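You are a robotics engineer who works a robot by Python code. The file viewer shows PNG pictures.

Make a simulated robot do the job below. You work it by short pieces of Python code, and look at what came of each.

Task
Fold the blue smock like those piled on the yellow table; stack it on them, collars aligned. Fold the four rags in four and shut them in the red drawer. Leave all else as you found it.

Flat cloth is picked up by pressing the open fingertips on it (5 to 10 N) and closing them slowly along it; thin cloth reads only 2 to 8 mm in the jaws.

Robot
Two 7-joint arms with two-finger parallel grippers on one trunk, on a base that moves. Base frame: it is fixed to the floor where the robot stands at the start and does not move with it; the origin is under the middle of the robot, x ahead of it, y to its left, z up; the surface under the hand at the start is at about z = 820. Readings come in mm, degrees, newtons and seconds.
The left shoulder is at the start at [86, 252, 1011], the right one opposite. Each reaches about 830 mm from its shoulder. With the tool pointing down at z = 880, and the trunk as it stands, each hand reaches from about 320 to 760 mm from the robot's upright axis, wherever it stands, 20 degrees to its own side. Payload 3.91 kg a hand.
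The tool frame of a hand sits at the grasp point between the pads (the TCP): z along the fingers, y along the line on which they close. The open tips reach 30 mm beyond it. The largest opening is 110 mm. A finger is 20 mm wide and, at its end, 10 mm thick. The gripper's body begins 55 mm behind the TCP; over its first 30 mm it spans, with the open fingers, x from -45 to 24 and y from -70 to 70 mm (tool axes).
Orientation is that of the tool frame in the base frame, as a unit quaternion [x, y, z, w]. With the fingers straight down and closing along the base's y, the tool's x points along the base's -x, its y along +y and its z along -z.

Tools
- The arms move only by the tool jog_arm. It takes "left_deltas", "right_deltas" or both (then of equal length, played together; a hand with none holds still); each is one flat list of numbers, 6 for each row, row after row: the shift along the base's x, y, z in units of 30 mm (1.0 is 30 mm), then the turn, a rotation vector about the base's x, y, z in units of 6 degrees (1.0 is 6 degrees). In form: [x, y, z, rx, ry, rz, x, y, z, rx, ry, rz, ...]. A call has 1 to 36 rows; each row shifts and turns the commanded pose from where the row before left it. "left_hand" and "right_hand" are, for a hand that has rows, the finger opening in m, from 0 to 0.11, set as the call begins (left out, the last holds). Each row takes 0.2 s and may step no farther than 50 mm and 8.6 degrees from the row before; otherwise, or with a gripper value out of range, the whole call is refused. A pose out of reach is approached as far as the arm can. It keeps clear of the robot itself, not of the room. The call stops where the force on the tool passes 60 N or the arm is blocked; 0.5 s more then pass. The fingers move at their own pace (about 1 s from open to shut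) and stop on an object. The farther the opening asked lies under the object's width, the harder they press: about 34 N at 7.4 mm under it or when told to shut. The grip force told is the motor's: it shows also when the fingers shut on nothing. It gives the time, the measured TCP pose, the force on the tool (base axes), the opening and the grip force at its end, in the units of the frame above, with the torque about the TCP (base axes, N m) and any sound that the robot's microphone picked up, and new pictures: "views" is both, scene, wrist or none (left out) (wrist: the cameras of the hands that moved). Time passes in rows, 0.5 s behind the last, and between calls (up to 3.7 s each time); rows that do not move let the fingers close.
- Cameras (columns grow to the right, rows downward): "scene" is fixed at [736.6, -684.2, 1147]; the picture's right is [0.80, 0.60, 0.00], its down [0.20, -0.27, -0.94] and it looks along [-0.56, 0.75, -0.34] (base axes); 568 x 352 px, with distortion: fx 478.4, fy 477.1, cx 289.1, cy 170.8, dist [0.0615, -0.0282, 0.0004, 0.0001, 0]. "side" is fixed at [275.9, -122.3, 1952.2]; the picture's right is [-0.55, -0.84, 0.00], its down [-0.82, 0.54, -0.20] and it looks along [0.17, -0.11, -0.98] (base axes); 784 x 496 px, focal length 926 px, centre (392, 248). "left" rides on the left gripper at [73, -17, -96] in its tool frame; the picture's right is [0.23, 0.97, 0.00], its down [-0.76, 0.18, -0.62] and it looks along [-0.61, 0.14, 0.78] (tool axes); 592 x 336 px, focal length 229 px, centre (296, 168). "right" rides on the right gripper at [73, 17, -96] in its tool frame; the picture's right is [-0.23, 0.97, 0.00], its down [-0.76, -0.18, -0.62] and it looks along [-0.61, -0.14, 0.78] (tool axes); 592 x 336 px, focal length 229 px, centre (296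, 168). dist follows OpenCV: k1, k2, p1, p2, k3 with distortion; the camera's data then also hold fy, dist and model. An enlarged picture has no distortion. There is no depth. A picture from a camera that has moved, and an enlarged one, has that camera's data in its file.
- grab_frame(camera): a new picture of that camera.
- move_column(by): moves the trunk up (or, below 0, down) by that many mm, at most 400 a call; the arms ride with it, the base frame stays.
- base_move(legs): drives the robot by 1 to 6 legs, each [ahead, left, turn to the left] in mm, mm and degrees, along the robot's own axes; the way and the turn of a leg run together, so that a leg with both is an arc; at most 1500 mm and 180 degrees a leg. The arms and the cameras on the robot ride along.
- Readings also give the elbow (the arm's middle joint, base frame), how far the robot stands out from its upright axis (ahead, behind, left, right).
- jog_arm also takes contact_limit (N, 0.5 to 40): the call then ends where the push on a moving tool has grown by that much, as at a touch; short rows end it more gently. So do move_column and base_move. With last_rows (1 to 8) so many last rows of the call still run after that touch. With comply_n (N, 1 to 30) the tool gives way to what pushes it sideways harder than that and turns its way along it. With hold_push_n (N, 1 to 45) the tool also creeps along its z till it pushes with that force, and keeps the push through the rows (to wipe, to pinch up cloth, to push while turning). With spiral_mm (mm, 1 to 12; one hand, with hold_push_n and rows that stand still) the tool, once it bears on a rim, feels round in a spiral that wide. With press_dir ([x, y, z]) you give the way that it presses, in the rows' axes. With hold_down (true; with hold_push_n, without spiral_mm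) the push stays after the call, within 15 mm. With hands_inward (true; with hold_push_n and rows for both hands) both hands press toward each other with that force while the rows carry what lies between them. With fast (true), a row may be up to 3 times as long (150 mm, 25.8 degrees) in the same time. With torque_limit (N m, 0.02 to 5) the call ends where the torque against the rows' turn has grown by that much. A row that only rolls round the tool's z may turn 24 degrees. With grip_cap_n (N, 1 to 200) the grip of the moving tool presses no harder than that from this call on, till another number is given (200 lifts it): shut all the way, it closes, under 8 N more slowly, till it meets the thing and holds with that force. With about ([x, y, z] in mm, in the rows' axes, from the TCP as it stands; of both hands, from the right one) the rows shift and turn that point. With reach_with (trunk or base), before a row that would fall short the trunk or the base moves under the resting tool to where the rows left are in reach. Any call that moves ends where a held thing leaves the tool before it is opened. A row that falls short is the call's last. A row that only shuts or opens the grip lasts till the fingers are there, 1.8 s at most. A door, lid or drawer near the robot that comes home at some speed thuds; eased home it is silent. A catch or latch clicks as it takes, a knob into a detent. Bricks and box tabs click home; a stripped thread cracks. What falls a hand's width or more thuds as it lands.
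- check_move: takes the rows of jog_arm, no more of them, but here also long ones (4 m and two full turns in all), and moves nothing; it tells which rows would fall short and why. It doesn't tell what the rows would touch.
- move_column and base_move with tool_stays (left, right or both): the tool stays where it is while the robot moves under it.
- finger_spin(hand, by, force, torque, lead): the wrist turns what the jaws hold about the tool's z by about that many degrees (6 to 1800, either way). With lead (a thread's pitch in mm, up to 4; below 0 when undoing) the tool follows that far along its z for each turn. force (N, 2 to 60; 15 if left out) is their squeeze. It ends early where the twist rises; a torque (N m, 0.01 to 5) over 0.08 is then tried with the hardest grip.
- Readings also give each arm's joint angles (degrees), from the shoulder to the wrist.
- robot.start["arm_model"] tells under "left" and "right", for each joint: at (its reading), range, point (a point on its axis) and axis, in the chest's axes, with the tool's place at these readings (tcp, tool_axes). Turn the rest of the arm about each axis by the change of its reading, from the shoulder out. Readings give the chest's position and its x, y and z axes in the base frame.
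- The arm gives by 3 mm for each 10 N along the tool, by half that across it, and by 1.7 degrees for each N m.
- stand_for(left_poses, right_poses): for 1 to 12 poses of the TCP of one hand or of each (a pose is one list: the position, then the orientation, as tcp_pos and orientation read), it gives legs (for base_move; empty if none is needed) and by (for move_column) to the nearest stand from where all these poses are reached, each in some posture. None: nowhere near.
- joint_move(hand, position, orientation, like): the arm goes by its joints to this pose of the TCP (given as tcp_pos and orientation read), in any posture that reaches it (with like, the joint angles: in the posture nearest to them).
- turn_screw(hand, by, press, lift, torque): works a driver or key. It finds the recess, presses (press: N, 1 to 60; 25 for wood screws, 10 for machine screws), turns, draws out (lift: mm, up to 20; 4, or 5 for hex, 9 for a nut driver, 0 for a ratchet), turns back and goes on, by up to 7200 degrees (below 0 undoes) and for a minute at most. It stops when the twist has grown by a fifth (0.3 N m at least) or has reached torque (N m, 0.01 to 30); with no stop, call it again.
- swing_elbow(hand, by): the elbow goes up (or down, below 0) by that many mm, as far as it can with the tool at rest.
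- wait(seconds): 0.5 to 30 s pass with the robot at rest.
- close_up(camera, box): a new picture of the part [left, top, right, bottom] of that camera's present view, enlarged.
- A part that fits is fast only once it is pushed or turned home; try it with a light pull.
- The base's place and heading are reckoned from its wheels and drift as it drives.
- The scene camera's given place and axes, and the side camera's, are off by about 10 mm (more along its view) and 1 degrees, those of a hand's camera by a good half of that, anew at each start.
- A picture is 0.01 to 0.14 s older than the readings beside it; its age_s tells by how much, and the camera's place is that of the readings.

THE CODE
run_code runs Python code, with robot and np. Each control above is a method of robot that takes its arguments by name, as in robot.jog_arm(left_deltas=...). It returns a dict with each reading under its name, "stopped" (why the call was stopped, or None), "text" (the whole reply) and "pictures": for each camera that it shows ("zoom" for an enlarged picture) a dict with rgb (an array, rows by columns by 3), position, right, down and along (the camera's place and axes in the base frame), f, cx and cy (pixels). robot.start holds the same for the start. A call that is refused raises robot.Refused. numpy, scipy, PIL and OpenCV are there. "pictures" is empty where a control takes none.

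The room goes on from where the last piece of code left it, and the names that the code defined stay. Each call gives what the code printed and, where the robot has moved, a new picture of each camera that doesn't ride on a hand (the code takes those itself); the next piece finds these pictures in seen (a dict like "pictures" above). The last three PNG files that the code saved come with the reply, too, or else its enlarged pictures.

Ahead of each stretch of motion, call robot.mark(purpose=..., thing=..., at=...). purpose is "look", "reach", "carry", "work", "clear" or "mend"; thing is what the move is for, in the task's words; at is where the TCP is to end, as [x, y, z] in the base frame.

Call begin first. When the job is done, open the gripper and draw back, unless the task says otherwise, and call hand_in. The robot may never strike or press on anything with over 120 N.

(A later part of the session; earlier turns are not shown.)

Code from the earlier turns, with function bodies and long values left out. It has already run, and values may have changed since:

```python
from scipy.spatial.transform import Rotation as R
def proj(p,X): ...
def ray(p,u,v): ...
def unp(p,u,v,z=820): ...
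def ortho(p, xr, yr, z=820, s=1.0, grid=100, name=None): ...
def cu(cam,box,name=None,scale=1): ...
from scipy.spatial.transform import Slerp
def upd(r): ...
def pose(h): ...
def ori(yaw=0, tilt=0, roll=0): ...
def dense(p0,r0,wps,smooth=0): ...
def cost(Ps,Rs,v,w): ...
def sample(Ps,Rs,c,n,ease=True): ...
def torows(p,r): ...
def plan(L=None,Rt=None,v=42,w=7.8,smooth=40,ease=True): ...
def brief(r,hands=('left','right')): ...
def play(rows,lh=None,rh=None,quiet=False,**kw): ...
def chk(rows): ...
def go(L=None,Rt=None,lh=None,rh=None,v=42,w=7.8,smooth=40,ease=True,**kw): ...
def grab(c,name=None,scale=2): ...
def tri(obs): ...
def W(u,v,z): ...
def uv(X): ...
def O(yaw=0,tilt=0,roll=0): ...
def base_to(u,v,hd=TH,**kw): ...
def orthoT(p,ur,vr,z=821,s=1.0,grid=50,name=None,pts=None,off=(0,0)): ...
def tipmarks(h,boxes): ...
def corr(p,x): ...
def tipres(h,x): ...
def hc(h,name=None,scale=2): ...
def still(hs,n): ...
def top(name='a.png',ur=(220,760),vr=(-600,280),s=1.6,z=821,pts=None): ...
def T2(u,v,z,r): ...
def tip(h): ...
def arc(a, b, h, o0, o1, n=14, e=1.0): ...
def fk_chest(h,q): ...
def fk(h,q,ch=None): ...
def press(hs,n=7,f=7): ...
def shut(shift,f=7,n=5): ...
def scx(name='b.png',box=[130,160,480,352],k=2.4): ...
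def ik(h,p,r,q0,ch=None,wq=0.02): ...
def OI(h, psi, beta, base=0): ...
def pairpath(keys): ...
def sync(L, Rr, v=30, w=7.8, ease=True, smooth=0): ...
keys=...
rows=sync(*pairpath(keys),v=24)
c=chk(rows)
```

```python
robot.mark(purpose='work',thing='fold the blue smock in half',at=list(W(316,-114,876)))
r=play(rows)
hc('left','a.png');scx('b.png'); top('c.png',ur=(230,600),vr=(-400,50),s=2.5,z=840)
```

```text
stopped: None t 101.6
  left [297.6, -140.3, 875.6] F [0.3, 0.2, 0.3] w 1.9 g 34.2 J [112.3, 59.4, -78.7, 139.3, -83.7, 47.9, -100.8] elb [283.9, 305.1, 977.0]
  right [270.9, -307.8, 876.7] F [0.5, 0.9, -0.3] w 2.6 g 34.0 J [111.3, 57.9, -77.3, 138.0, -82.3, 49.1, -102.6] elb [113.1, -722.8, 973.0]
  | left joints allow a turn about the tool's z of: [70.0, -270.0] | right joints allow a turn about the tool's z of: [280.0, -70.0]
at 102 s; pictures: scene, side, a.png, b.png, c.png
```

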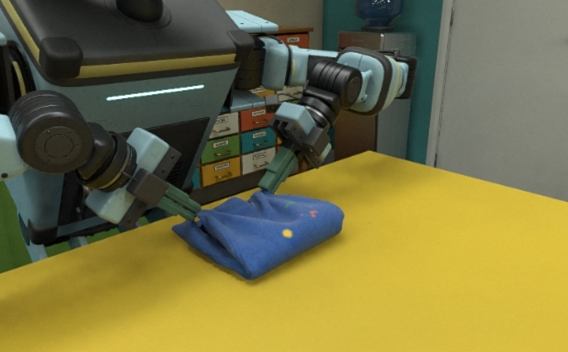

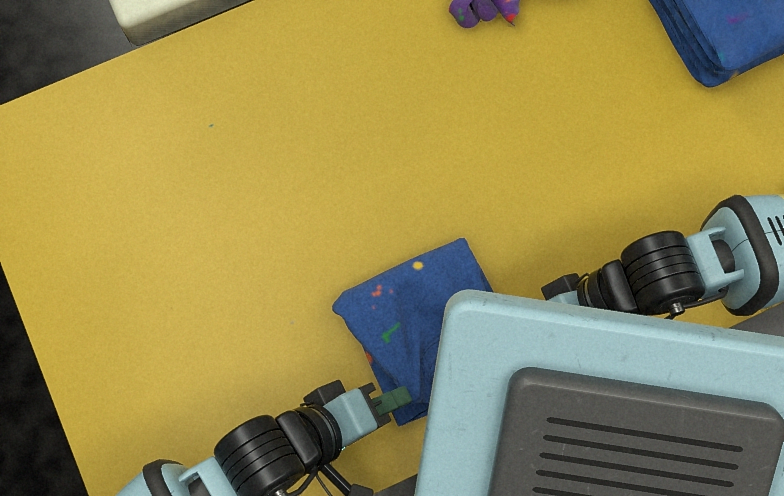

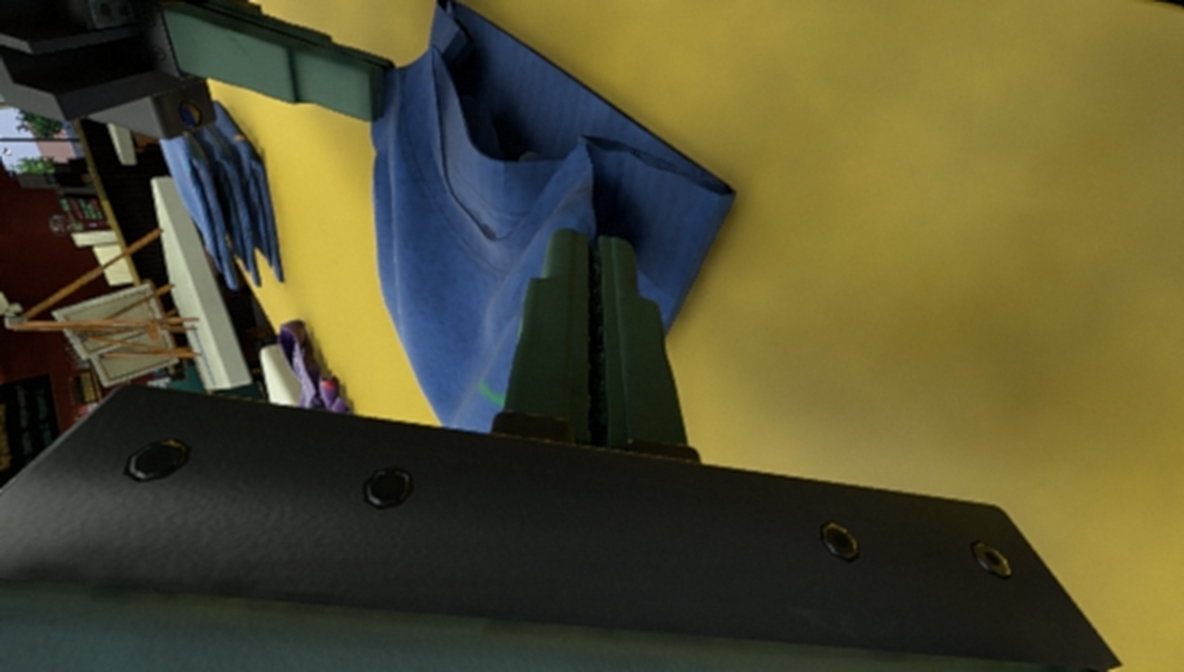

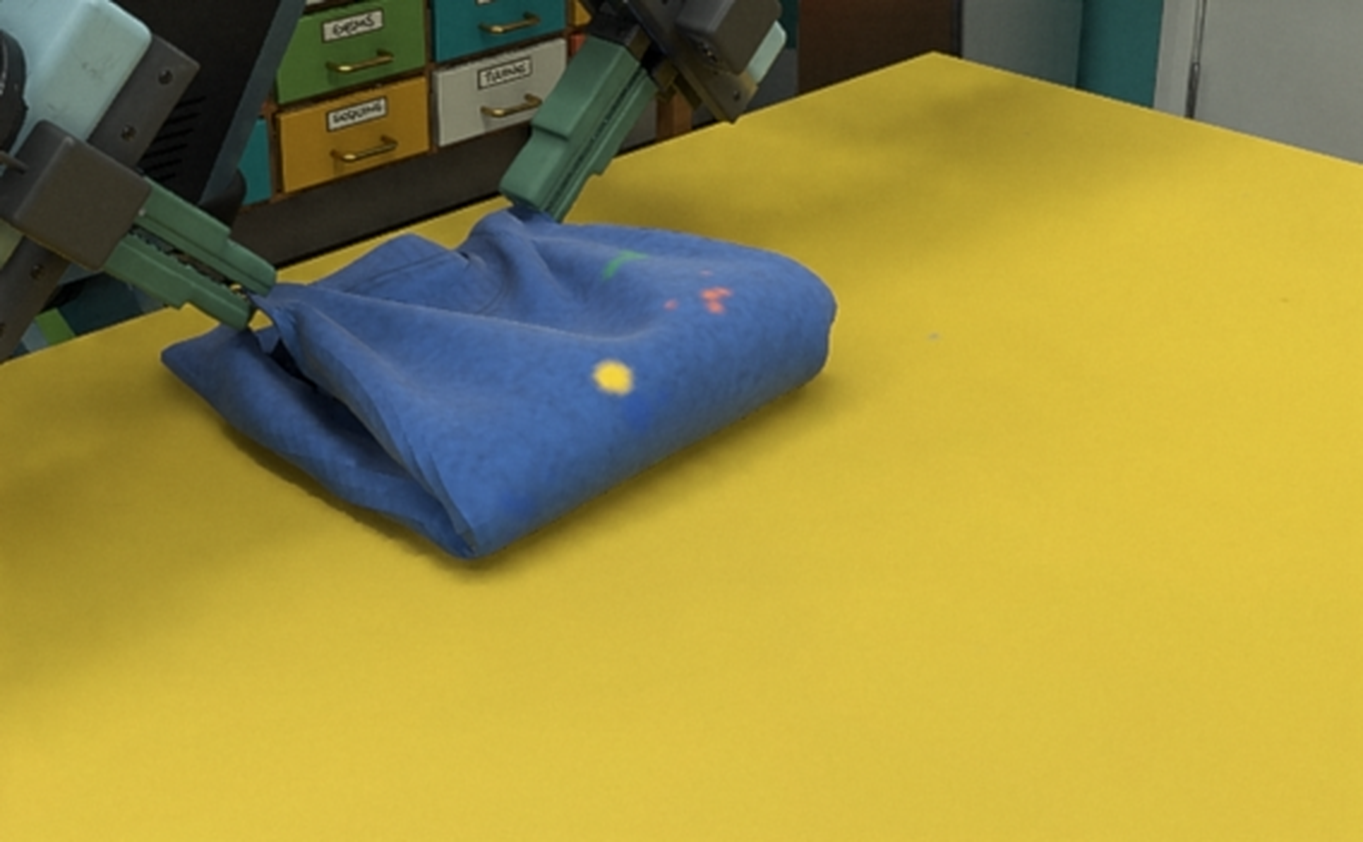

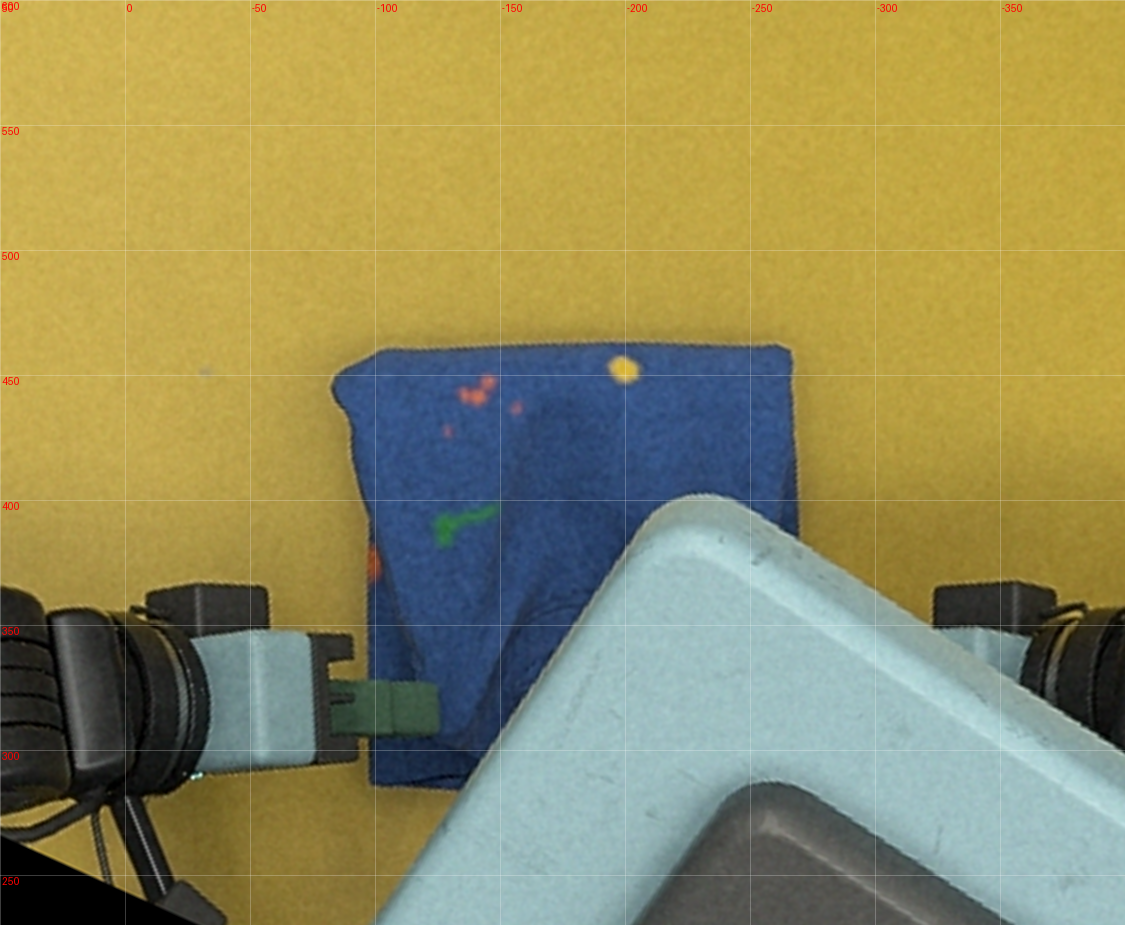

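```python
r=play(sync(*pairpath([(314,-177,847,74,0,50)]),v=8))
hc('left','a.png')
robot.mark(purpose='clear',thing='blue smock',at=list(W(330,20,930)))
r=play(sync(*pairpath([(314,-177,848,82,0,50)]),v=4,ease=False),lh=12,rh=12,quiet=True)
L=[T2(314,-70,868,OI('left',0,46)),T2(340,30,915,OI('left',0,15))]
Rr=[T2(314,-284,868,OI('right',0,46)),T2(350,-290,925,OI('right',0,10))]
r=play(sync(L,Rr,v=35),rh=110)
scx('b.png'); p=hc('right'); orthoT(p,(250,500),(-310,-50),z=845,s=4,grid=25,name='c.png')
```

```text
stopped: None t 102.9
  left [297.9, -128.3, 866.5] F [0.0, -0.3, 0.4] w 1.9 g 34.2 J [110.4, 62.8, -79.8, 139.4, -81.5, 45.1, -109.3] elb [269.1, 319.0, 975.0]
  right [267.8, -320.1, 866.7] F [0.7, 1.3, -0.2] w 2.6 g 33.6 J [109.9, 61.5, -79.0, 138.2, -80.5, 46.1, -110.9] elb [93.1, -732.0, 972.0]
  | left joints allow a turn about the tool's z of: [60.0, -280.0] | right joints allow a turn about the tool's z of: [330.0, -60.0]
stopped: None t 106.1
  left [342.4, -15.6, 944.1] F [-0.2, -0.3, 0.2] w 11.9 g 0.0 J [132.2, 62.8, -74.9, 130.3, -68.1, 90.0, -108.7] elb [269.9, 318.8, 1045.0]
  right [299.5, -346.5, 954.8] F [0.1, 0.3, -0.2] w 109.4 g 0.0 J [137.3, 40.5, -79.3, 123.0, -70.3, 90.4, -95.3] elb [190.9, -661.9, 1078.0]
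  | left joints allow a turn about the tool's z of: [60.0, -280.0] | right joints allow a turn about the tool's z of: [280.0, -80.0]
at 106 s; pictures: scene, side, a.png, b.png, c.png
```

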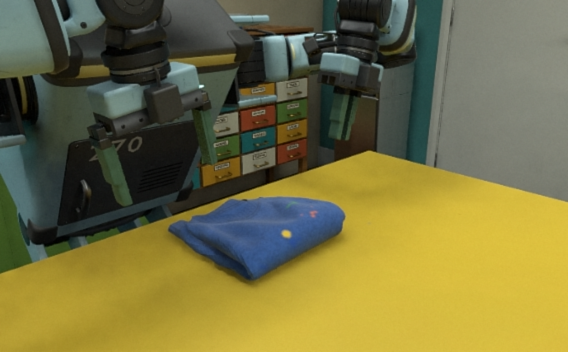

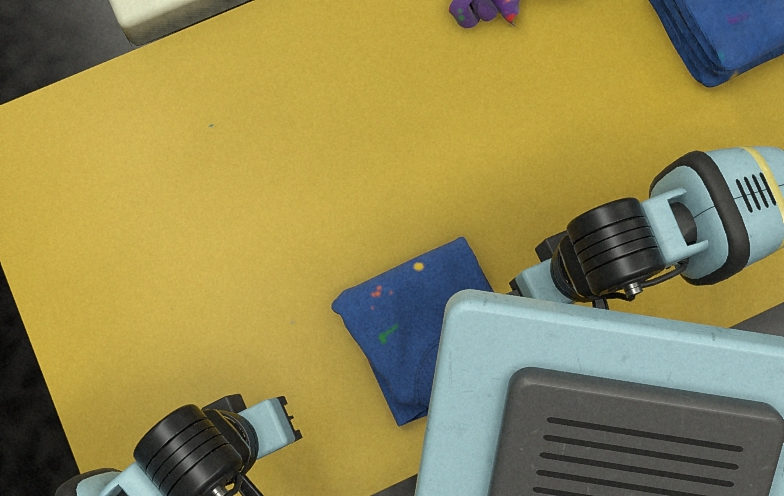

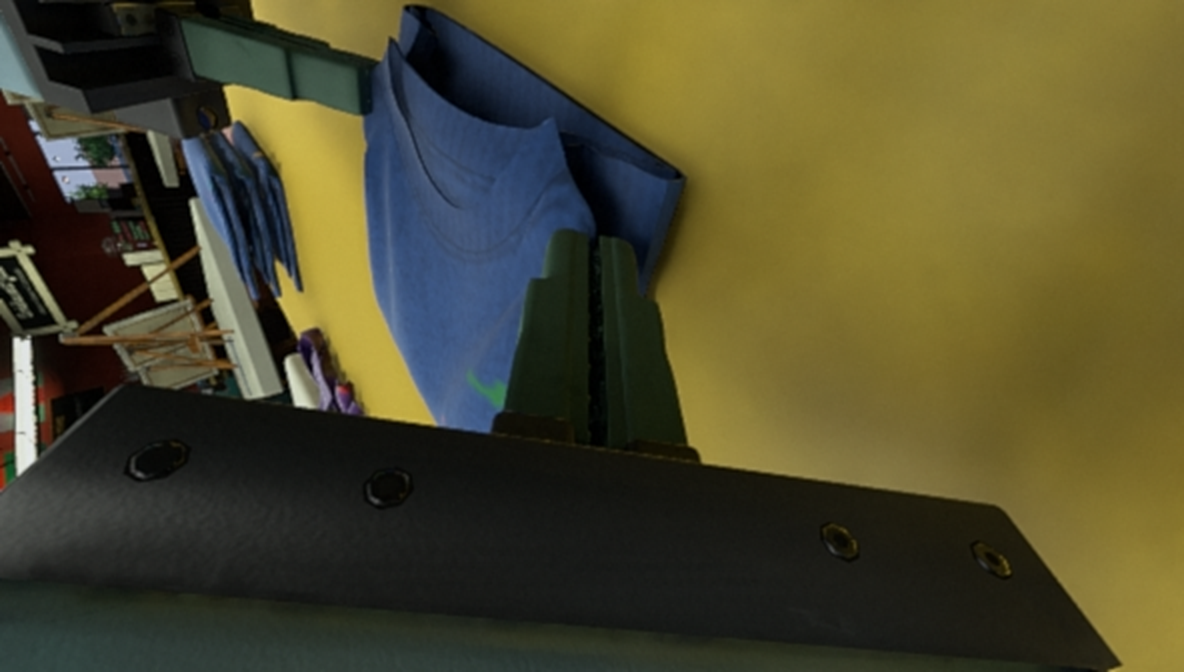

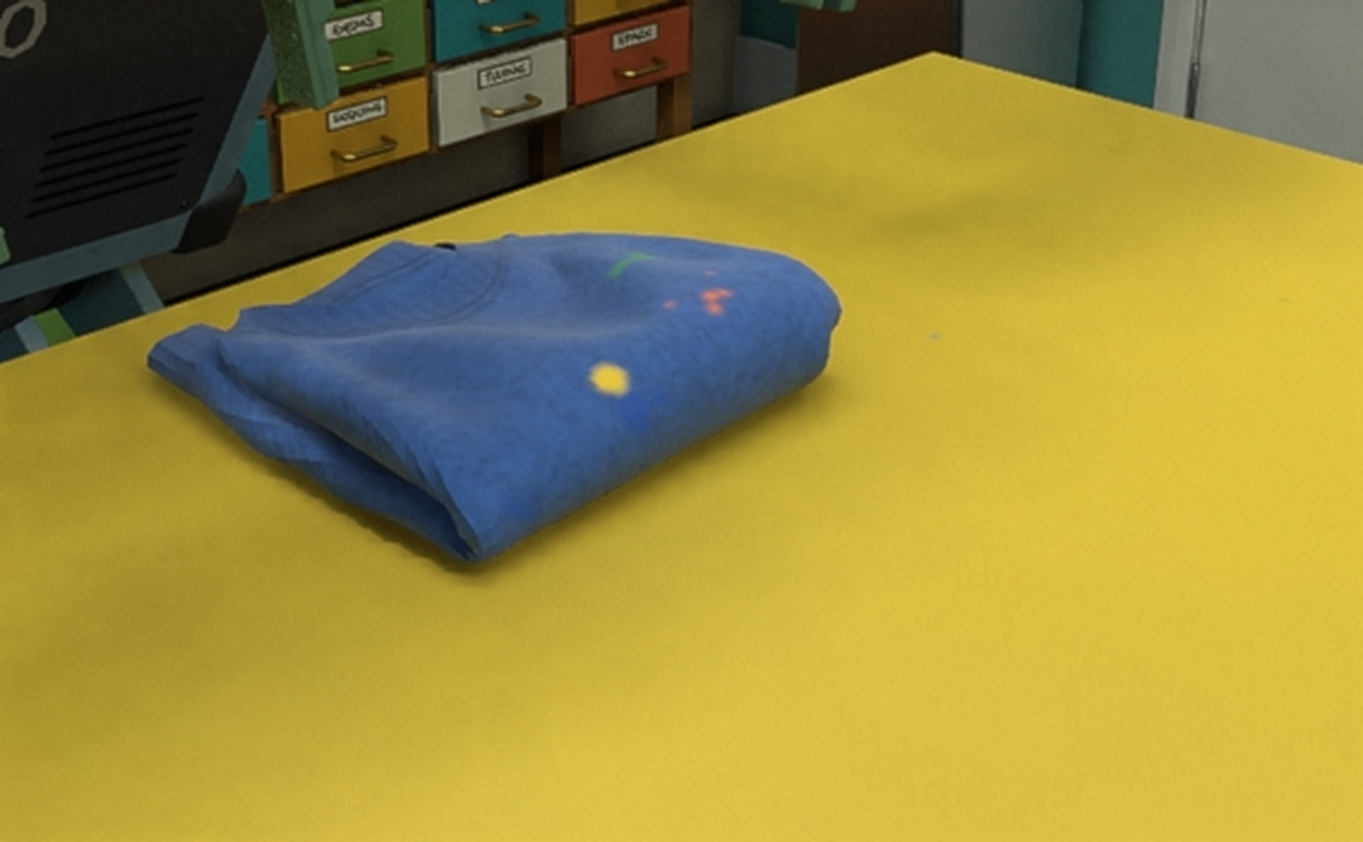

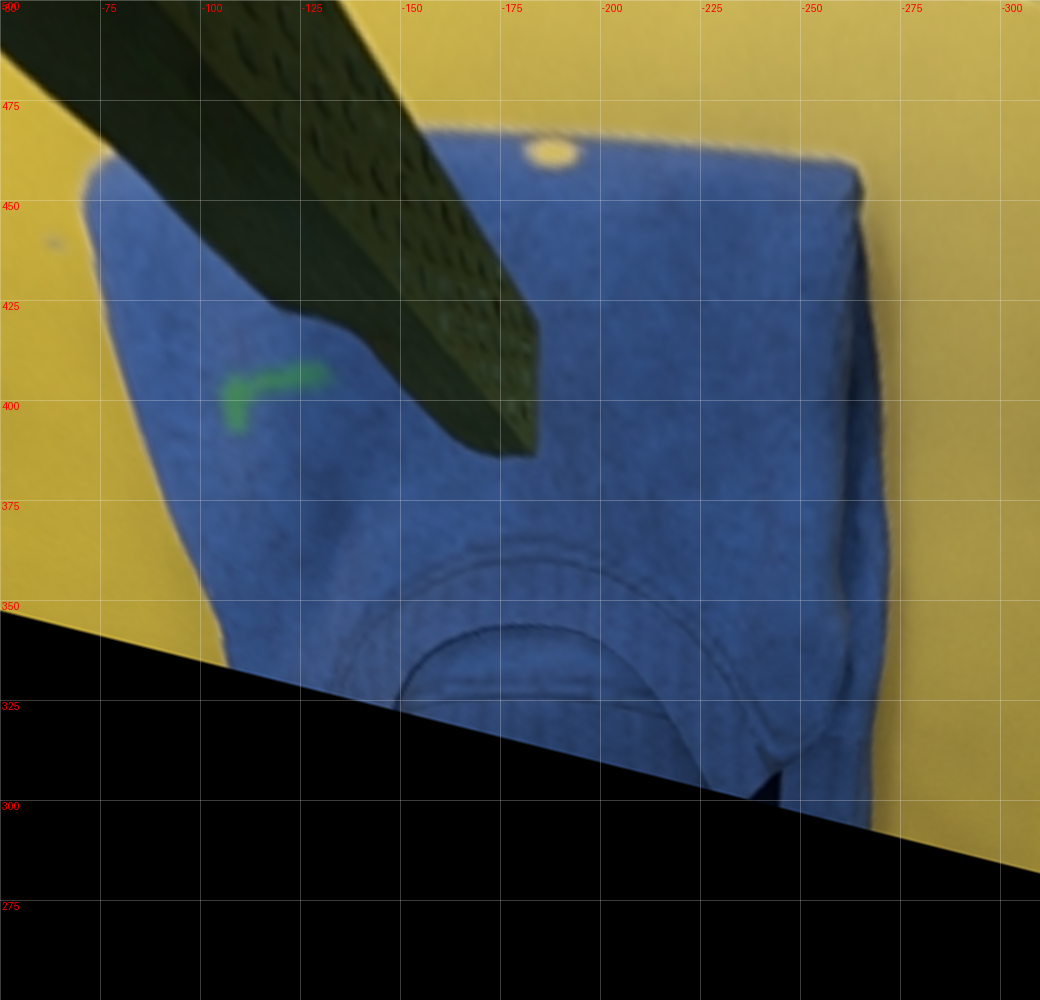

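```python
robot.mark(purpose='reach',thing='folded blue smock',at=list(W(372,-183,865)))
r=go(Rt=[T2(372,-183,885,O(0)),T2(372,-183,838,O(0))],v=28)
r=press(['right'],6,8)
robot.mark(purpose='work',thing='turn the folded blue smock so its collar points away',at=list(W(385,-183,860)))
n=6; rows={'right':np.tile(np.r_[W(12,0,0)/30/n,0,0,-40/6/n],(n,1))}
r=play(rows,hold_push_n=8)
scx('b.png'); hc('right','a.png'); top('c.png',ur=(230,600),vr=(-400,50),s=2.5,z=840)
```

```text
stopped: None t 107.9
  right [339.0, -238.5, 868.4] F [0.6, -0.3, 1.1] w 109.4 g 0.0 J [133.1, 15.3, -90.7, 108.8, -82.4, 89.0, -87.6] elb [273.9, -540.1, 1060.1]
  | right joints allow a turn about the tool's z of: [270.0, -80.0]
stopped: None t 109.5
  right [338.8, -238.3, 860.1] F [0.5, -0.2, 3.4] w 109.4 g 0.0 J [132.3, 15.3, -91.3, 109.1, -83.4, 88.3, -87.4] elb [275.0, -540.1, 1055.0]
  | right joints allow a turn about the tool's z of: [270.0, -80.0]
stopped: None t 111.2
  right [350.1, -239.3, 858.2] F [-0.8, 0.6, 7.0] w 109.4 g 0.1 J [132.7, 15.2, -92.3, 107.0, -83.5, 87.4, -50.0] elb [275.0, -540.1, 1057.0]
  | right joints allow a turn about the tool's z of: [240.0, -120.0]
at 111 s; pictures: scene, side, b.png, a.png, c.png
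```

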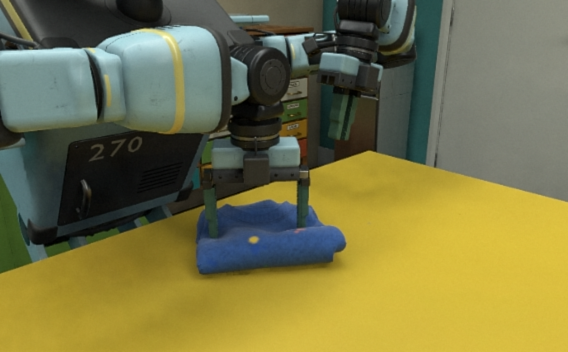

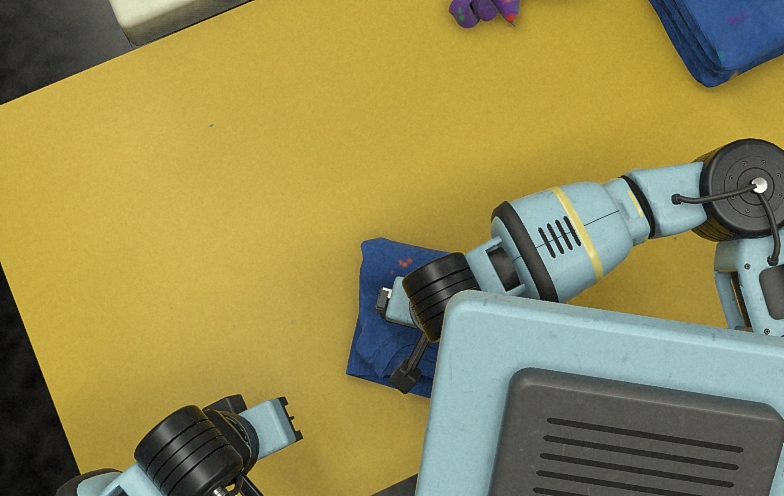

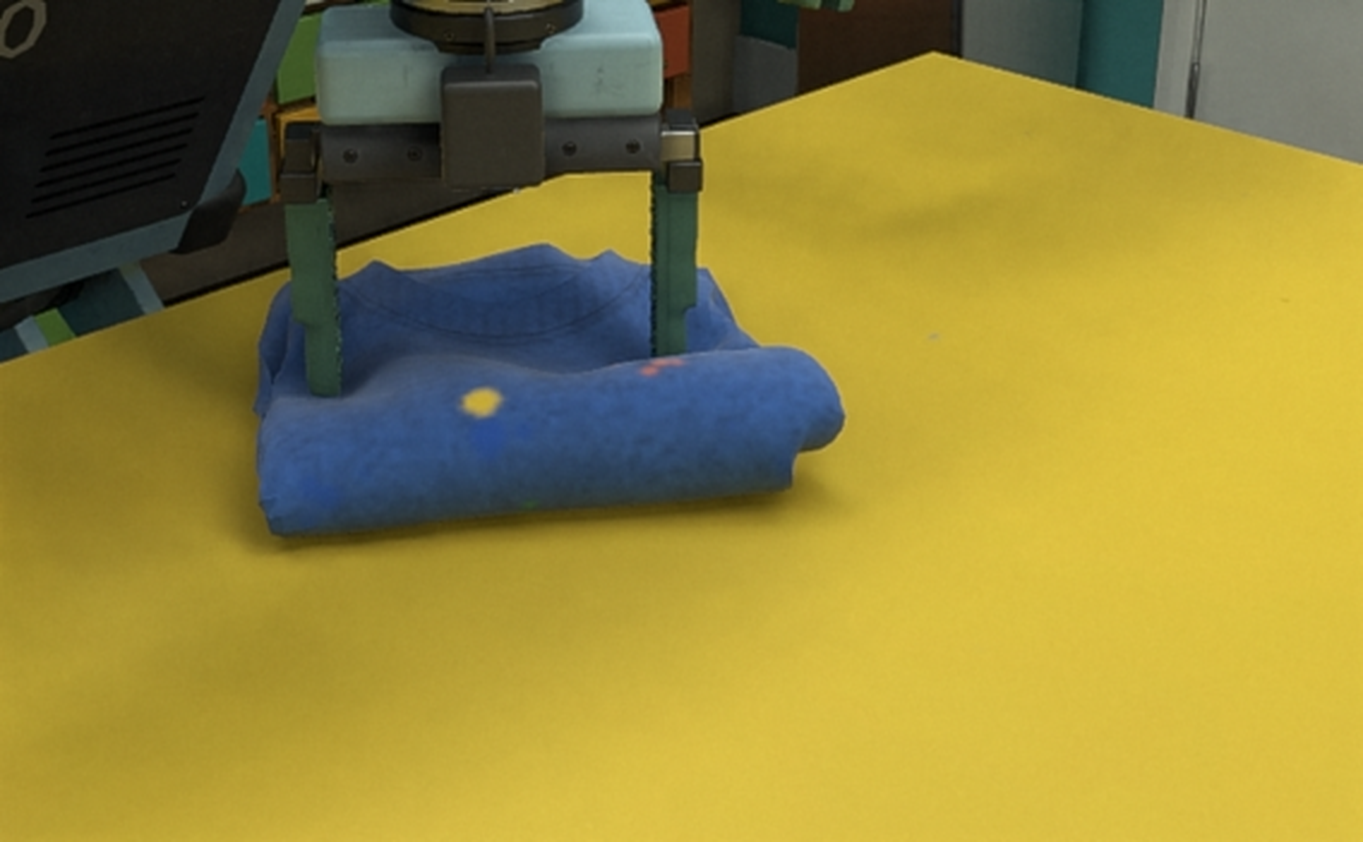

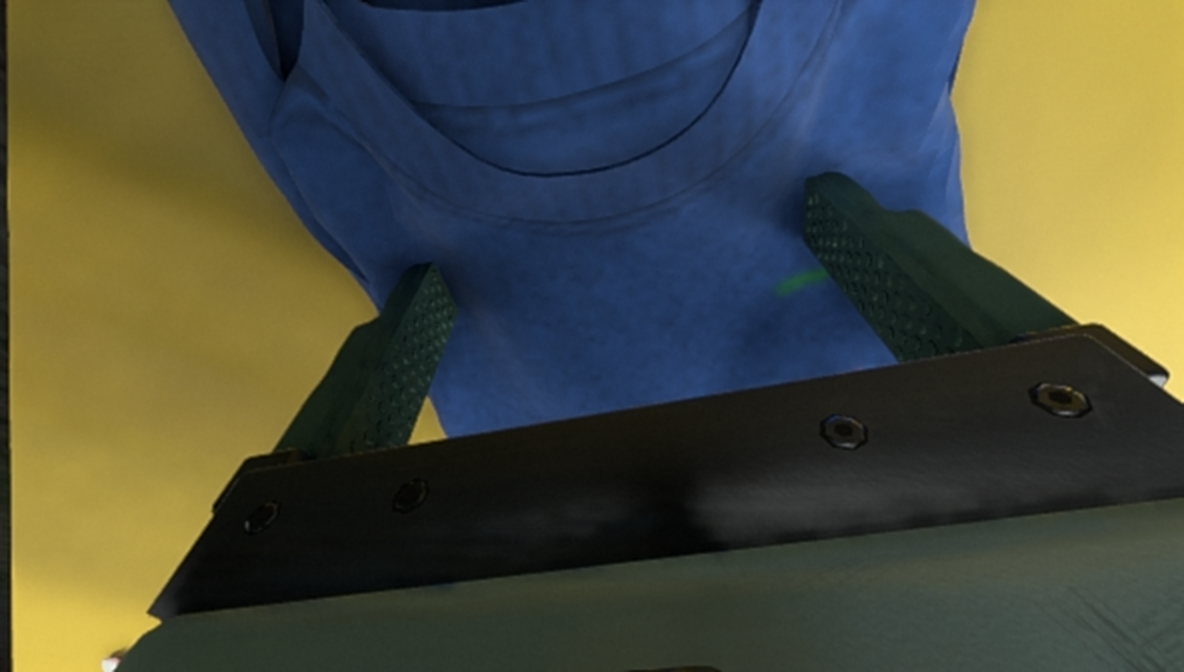

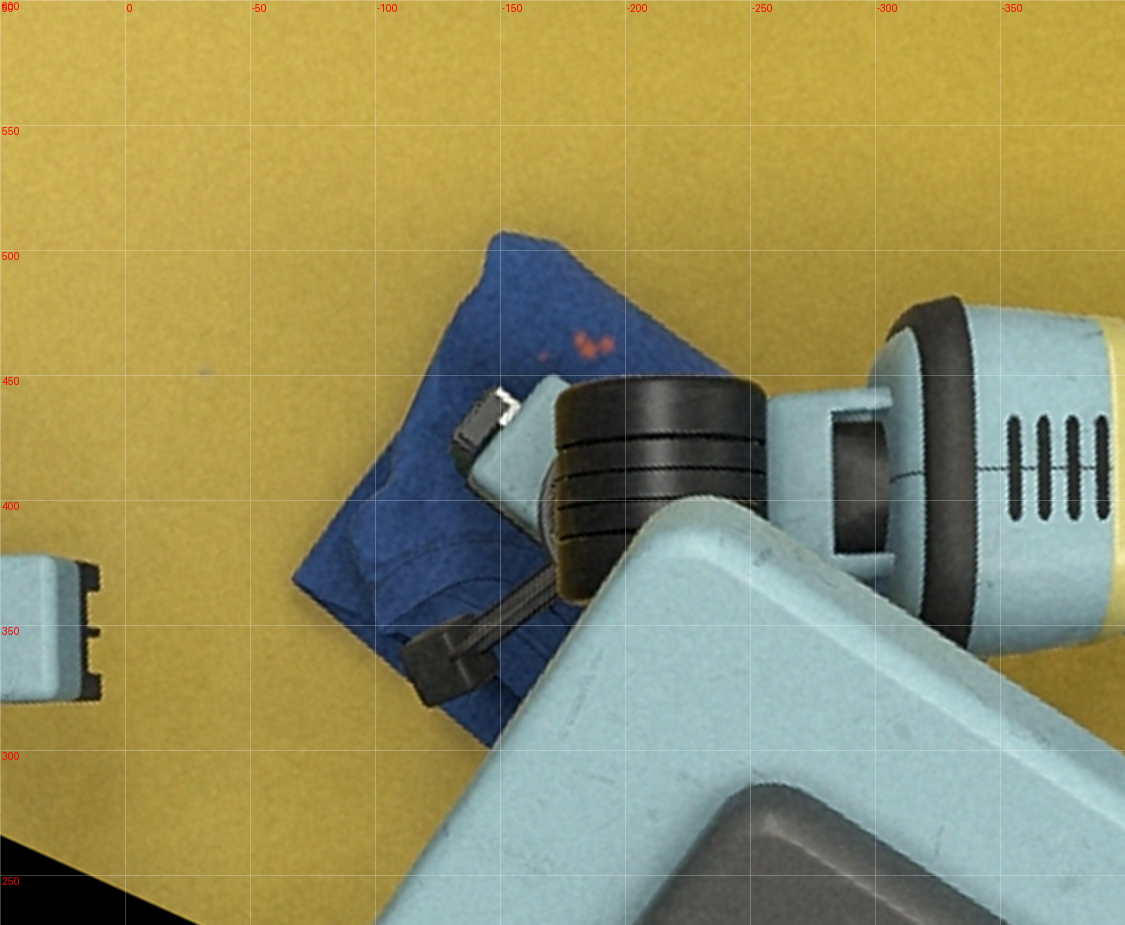

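```python
n=20; rows={'right':np.tile(np.r_[W(66,0,0)/30/n,0,0,-140/6/n],(n,1))}
c=chk(rows)
if 'every row' in c['text']:
    r=play(rows,hold_push_n=7)
    scx('b.png'); hc('right','a.png'); top('c.png',ur=(300,620),vr=(-350,0),s=3,z=840)
```

```text
every row is in reach
stopped: None t 115.8
  right [417.5, -250.7, 858.0] F [1.0, 0.2, 6.2] w 109.4 g 0.0 J [134.7, 12.4, -96.4, 91.7, -80.5, 85.9, 76.9] elb [279.0, -524.0, 1067.2]
  | right joints allow a turn about the tool's z of: [110.0, -250.0]
at 119 s; pictures: scene, side, b.png, a.png, c.png
```

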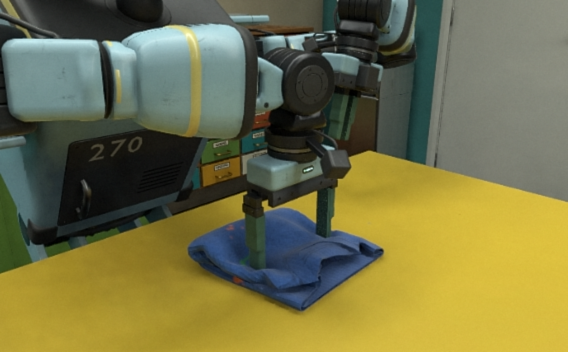

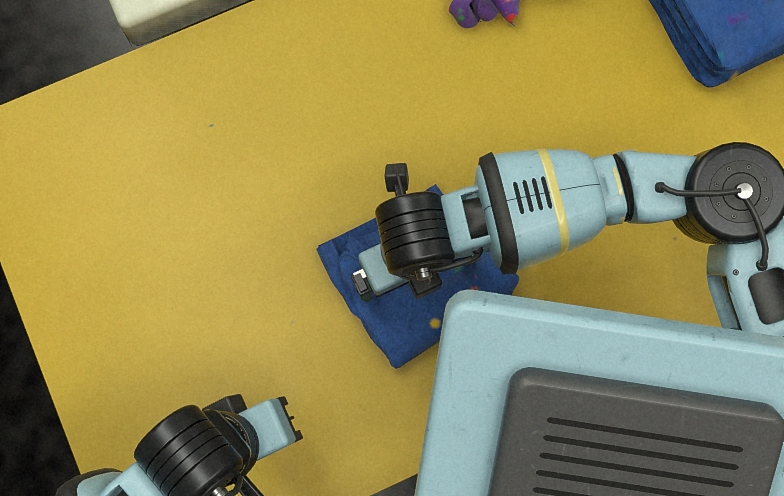

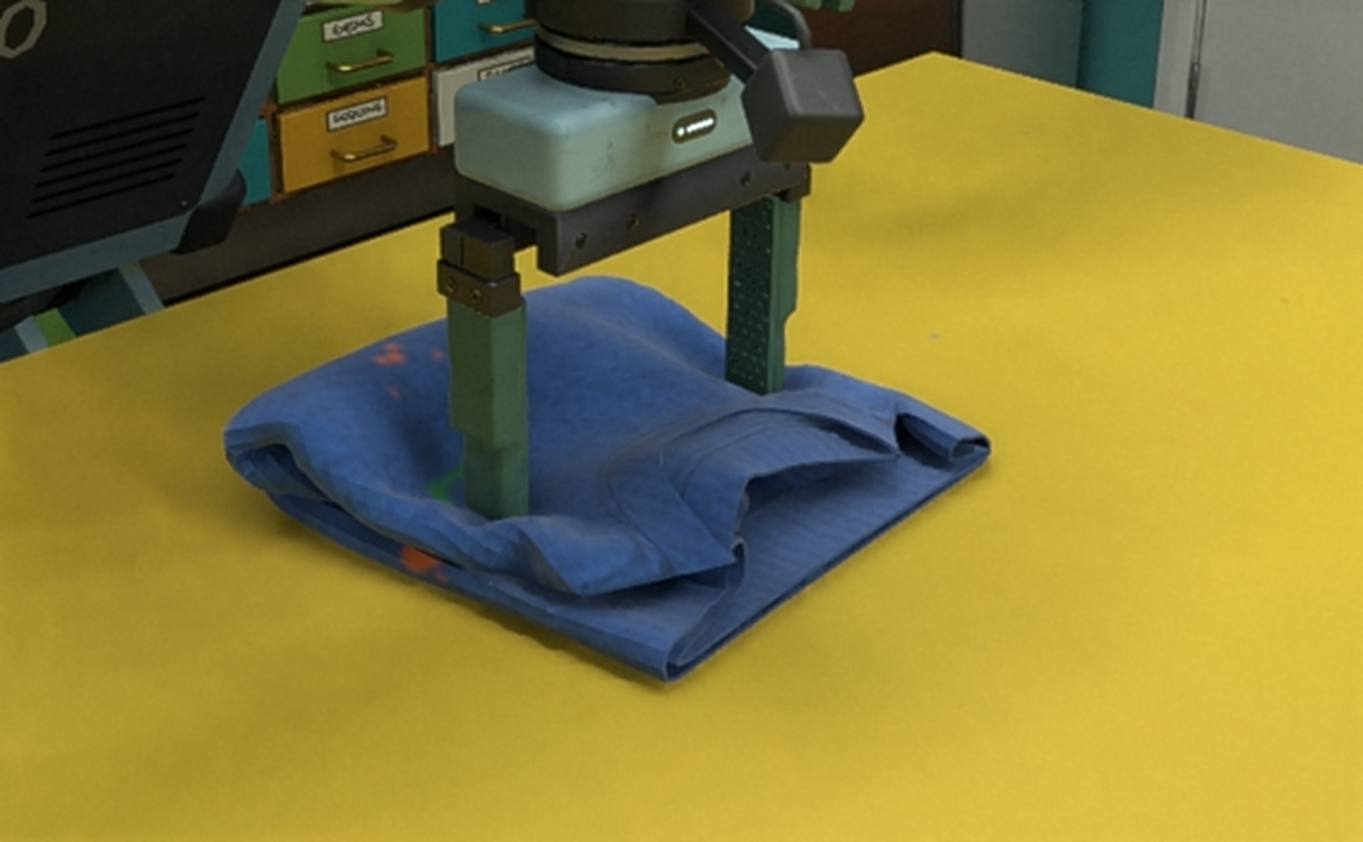

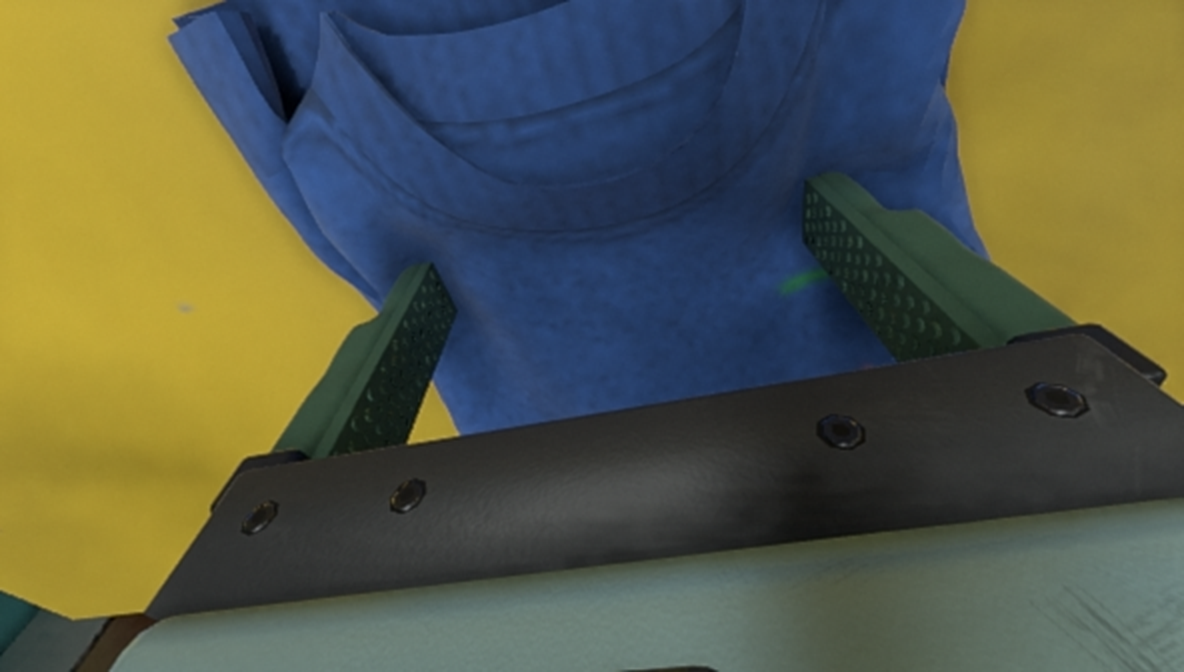

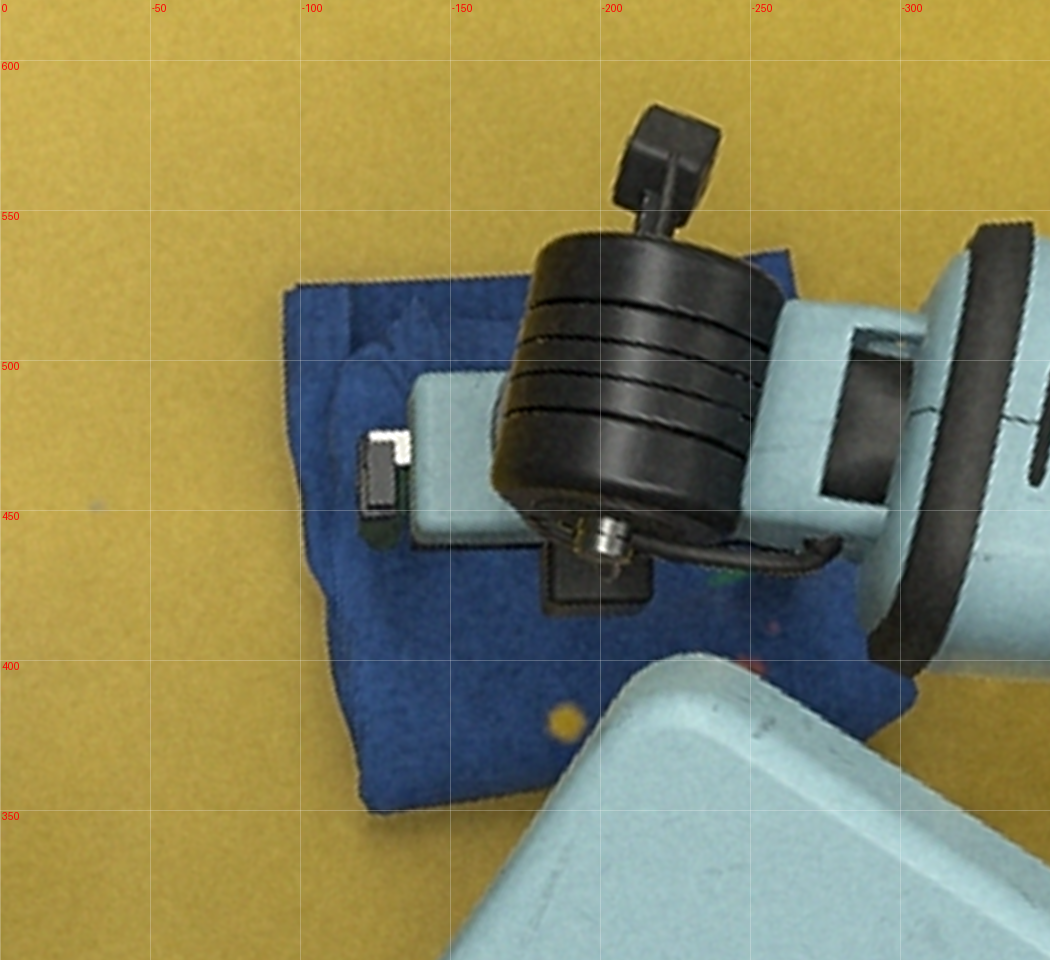

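```python
n=2; r=play({'right':np.tile(np.r_[0,0,0,0,0,-8/6/n],(n,1))},hold_push_n=7,quiet=True)
robot.mark(purpose='reach',thing='folded blue smock',at=list(W(490,-250,900)))
r=go(Rt=[T2(452,-183,875,O(-187))],v=25,quiet=True)
rows=plan(L=[T2(420,-30,900,OI('left',0,12)),T2(490,-90,890,OI('left',0,12))],Rt=[T2(470,-260,900,OI('right',-130,10)),T2(490,-290,900,OI('right',-60,12)),T2(490,-275,890,OI('right',0,12))],smooth=40)
rows2=plan(L=[T2(420,-30,900,OI('left',90,12)),T2(490,-90,890,OI('left',180,12))],Rt=[T2(490,-275,890,OI('right',-180,12))],smooth=40)
print(len(rows['left']),len(rows2['left']))
top('c.png',ur=(300,620),vr=(-350,0),s=3,z=840)
```

```text
26 25
at 126 s; pictures: scene, side, c.png
```

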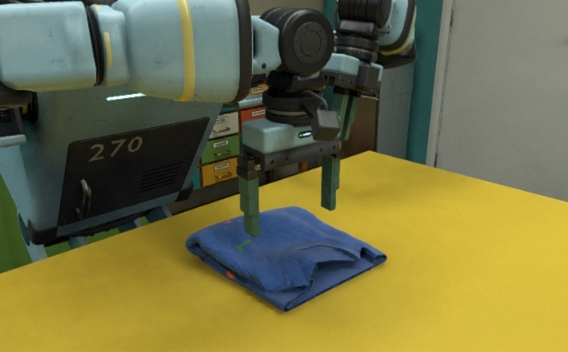

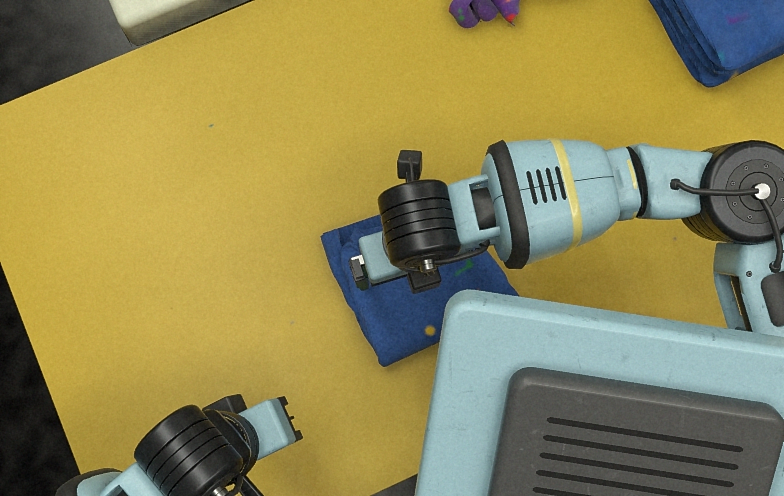

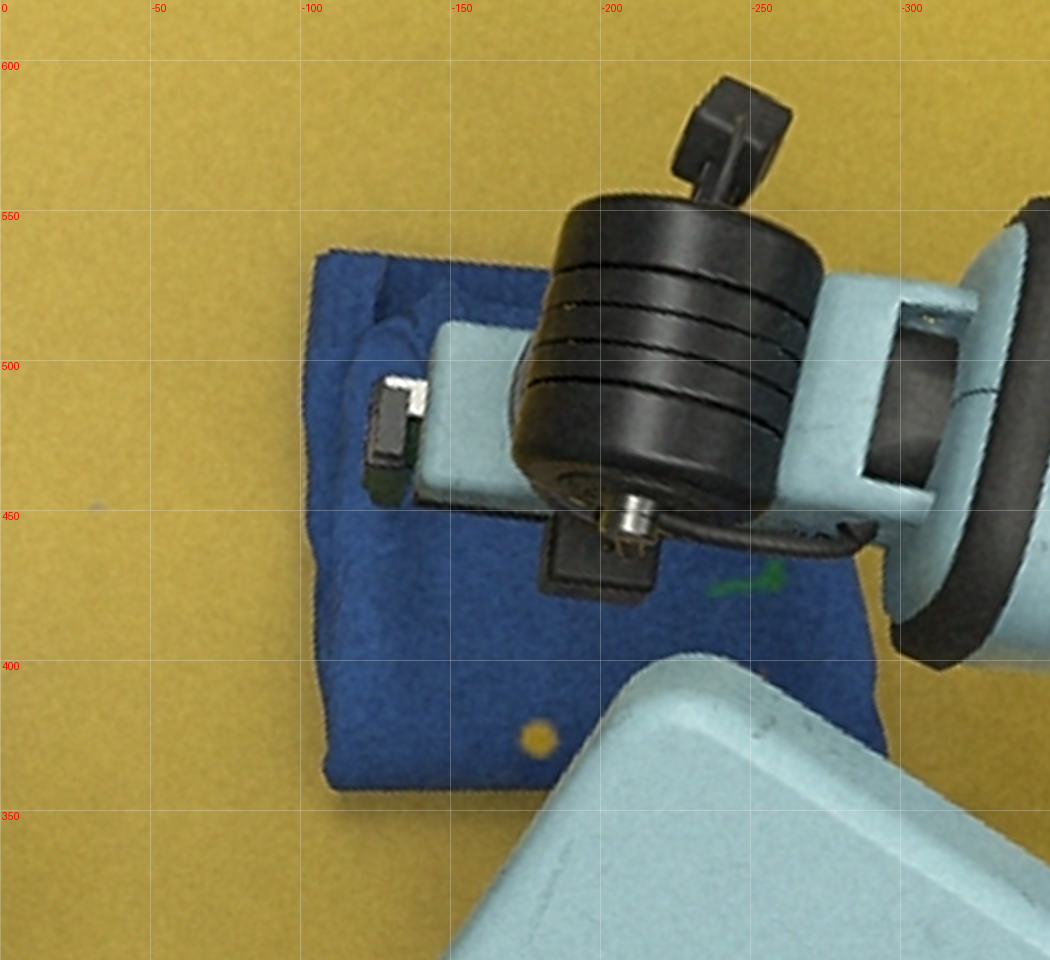

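```python
rows=plan(L=[T2(420,-20,905,OI('left',90,12)),T2(492,-100,885,OI('left',180,10))],Rt=[T2(480,-280,895,OI('right',-182,8)),T2(488,-272,885,OI('right',-180,10))],smooth=40)
c=chk(rows)
if 'every row' in c['text']:
    r=play(rows,lh=38,rh=36)
    pl=hc('left'); pr=hc('right')
    orthoT(pl,(380,570),(-330,-60),z=832,s=4,grid=25,name='a.png'); orthoT(pr,(380,570),(-330,-60),z=832,s=4,grid=25,name='b.png')
    top('c.png',ur=(330,570),vr=(-330,-60),s=4,z=835)
```

```text
every row is in reach
stopped: None t 131.4
  left [471.4, -171.2, 915.2] F [-0.3, -0.2, 0.2] w 37.9 g 0.0 J [140.6, 28.2, -96.3, 93.2, -72.1, 81.4, 64.9] elb [364.1, 149.0, 1092.9]
  right [439.6, -351.8, 915.7] F [0.5, 0.2, -0.1] w 35.8 g 0.1 J [135.1, 30.0, -88.7, 93.6, -75.9, 86.8, 63.0] elb [233.9, -616.1, 1066.9]
  | left joints allow a turn about the tool's z of: [240.0, -110.0] | right joints allow a turn about the tool's z of: [110.0, -230.0]
at 131 s; pictures: scene, side, a.png, b.png, c.png
```

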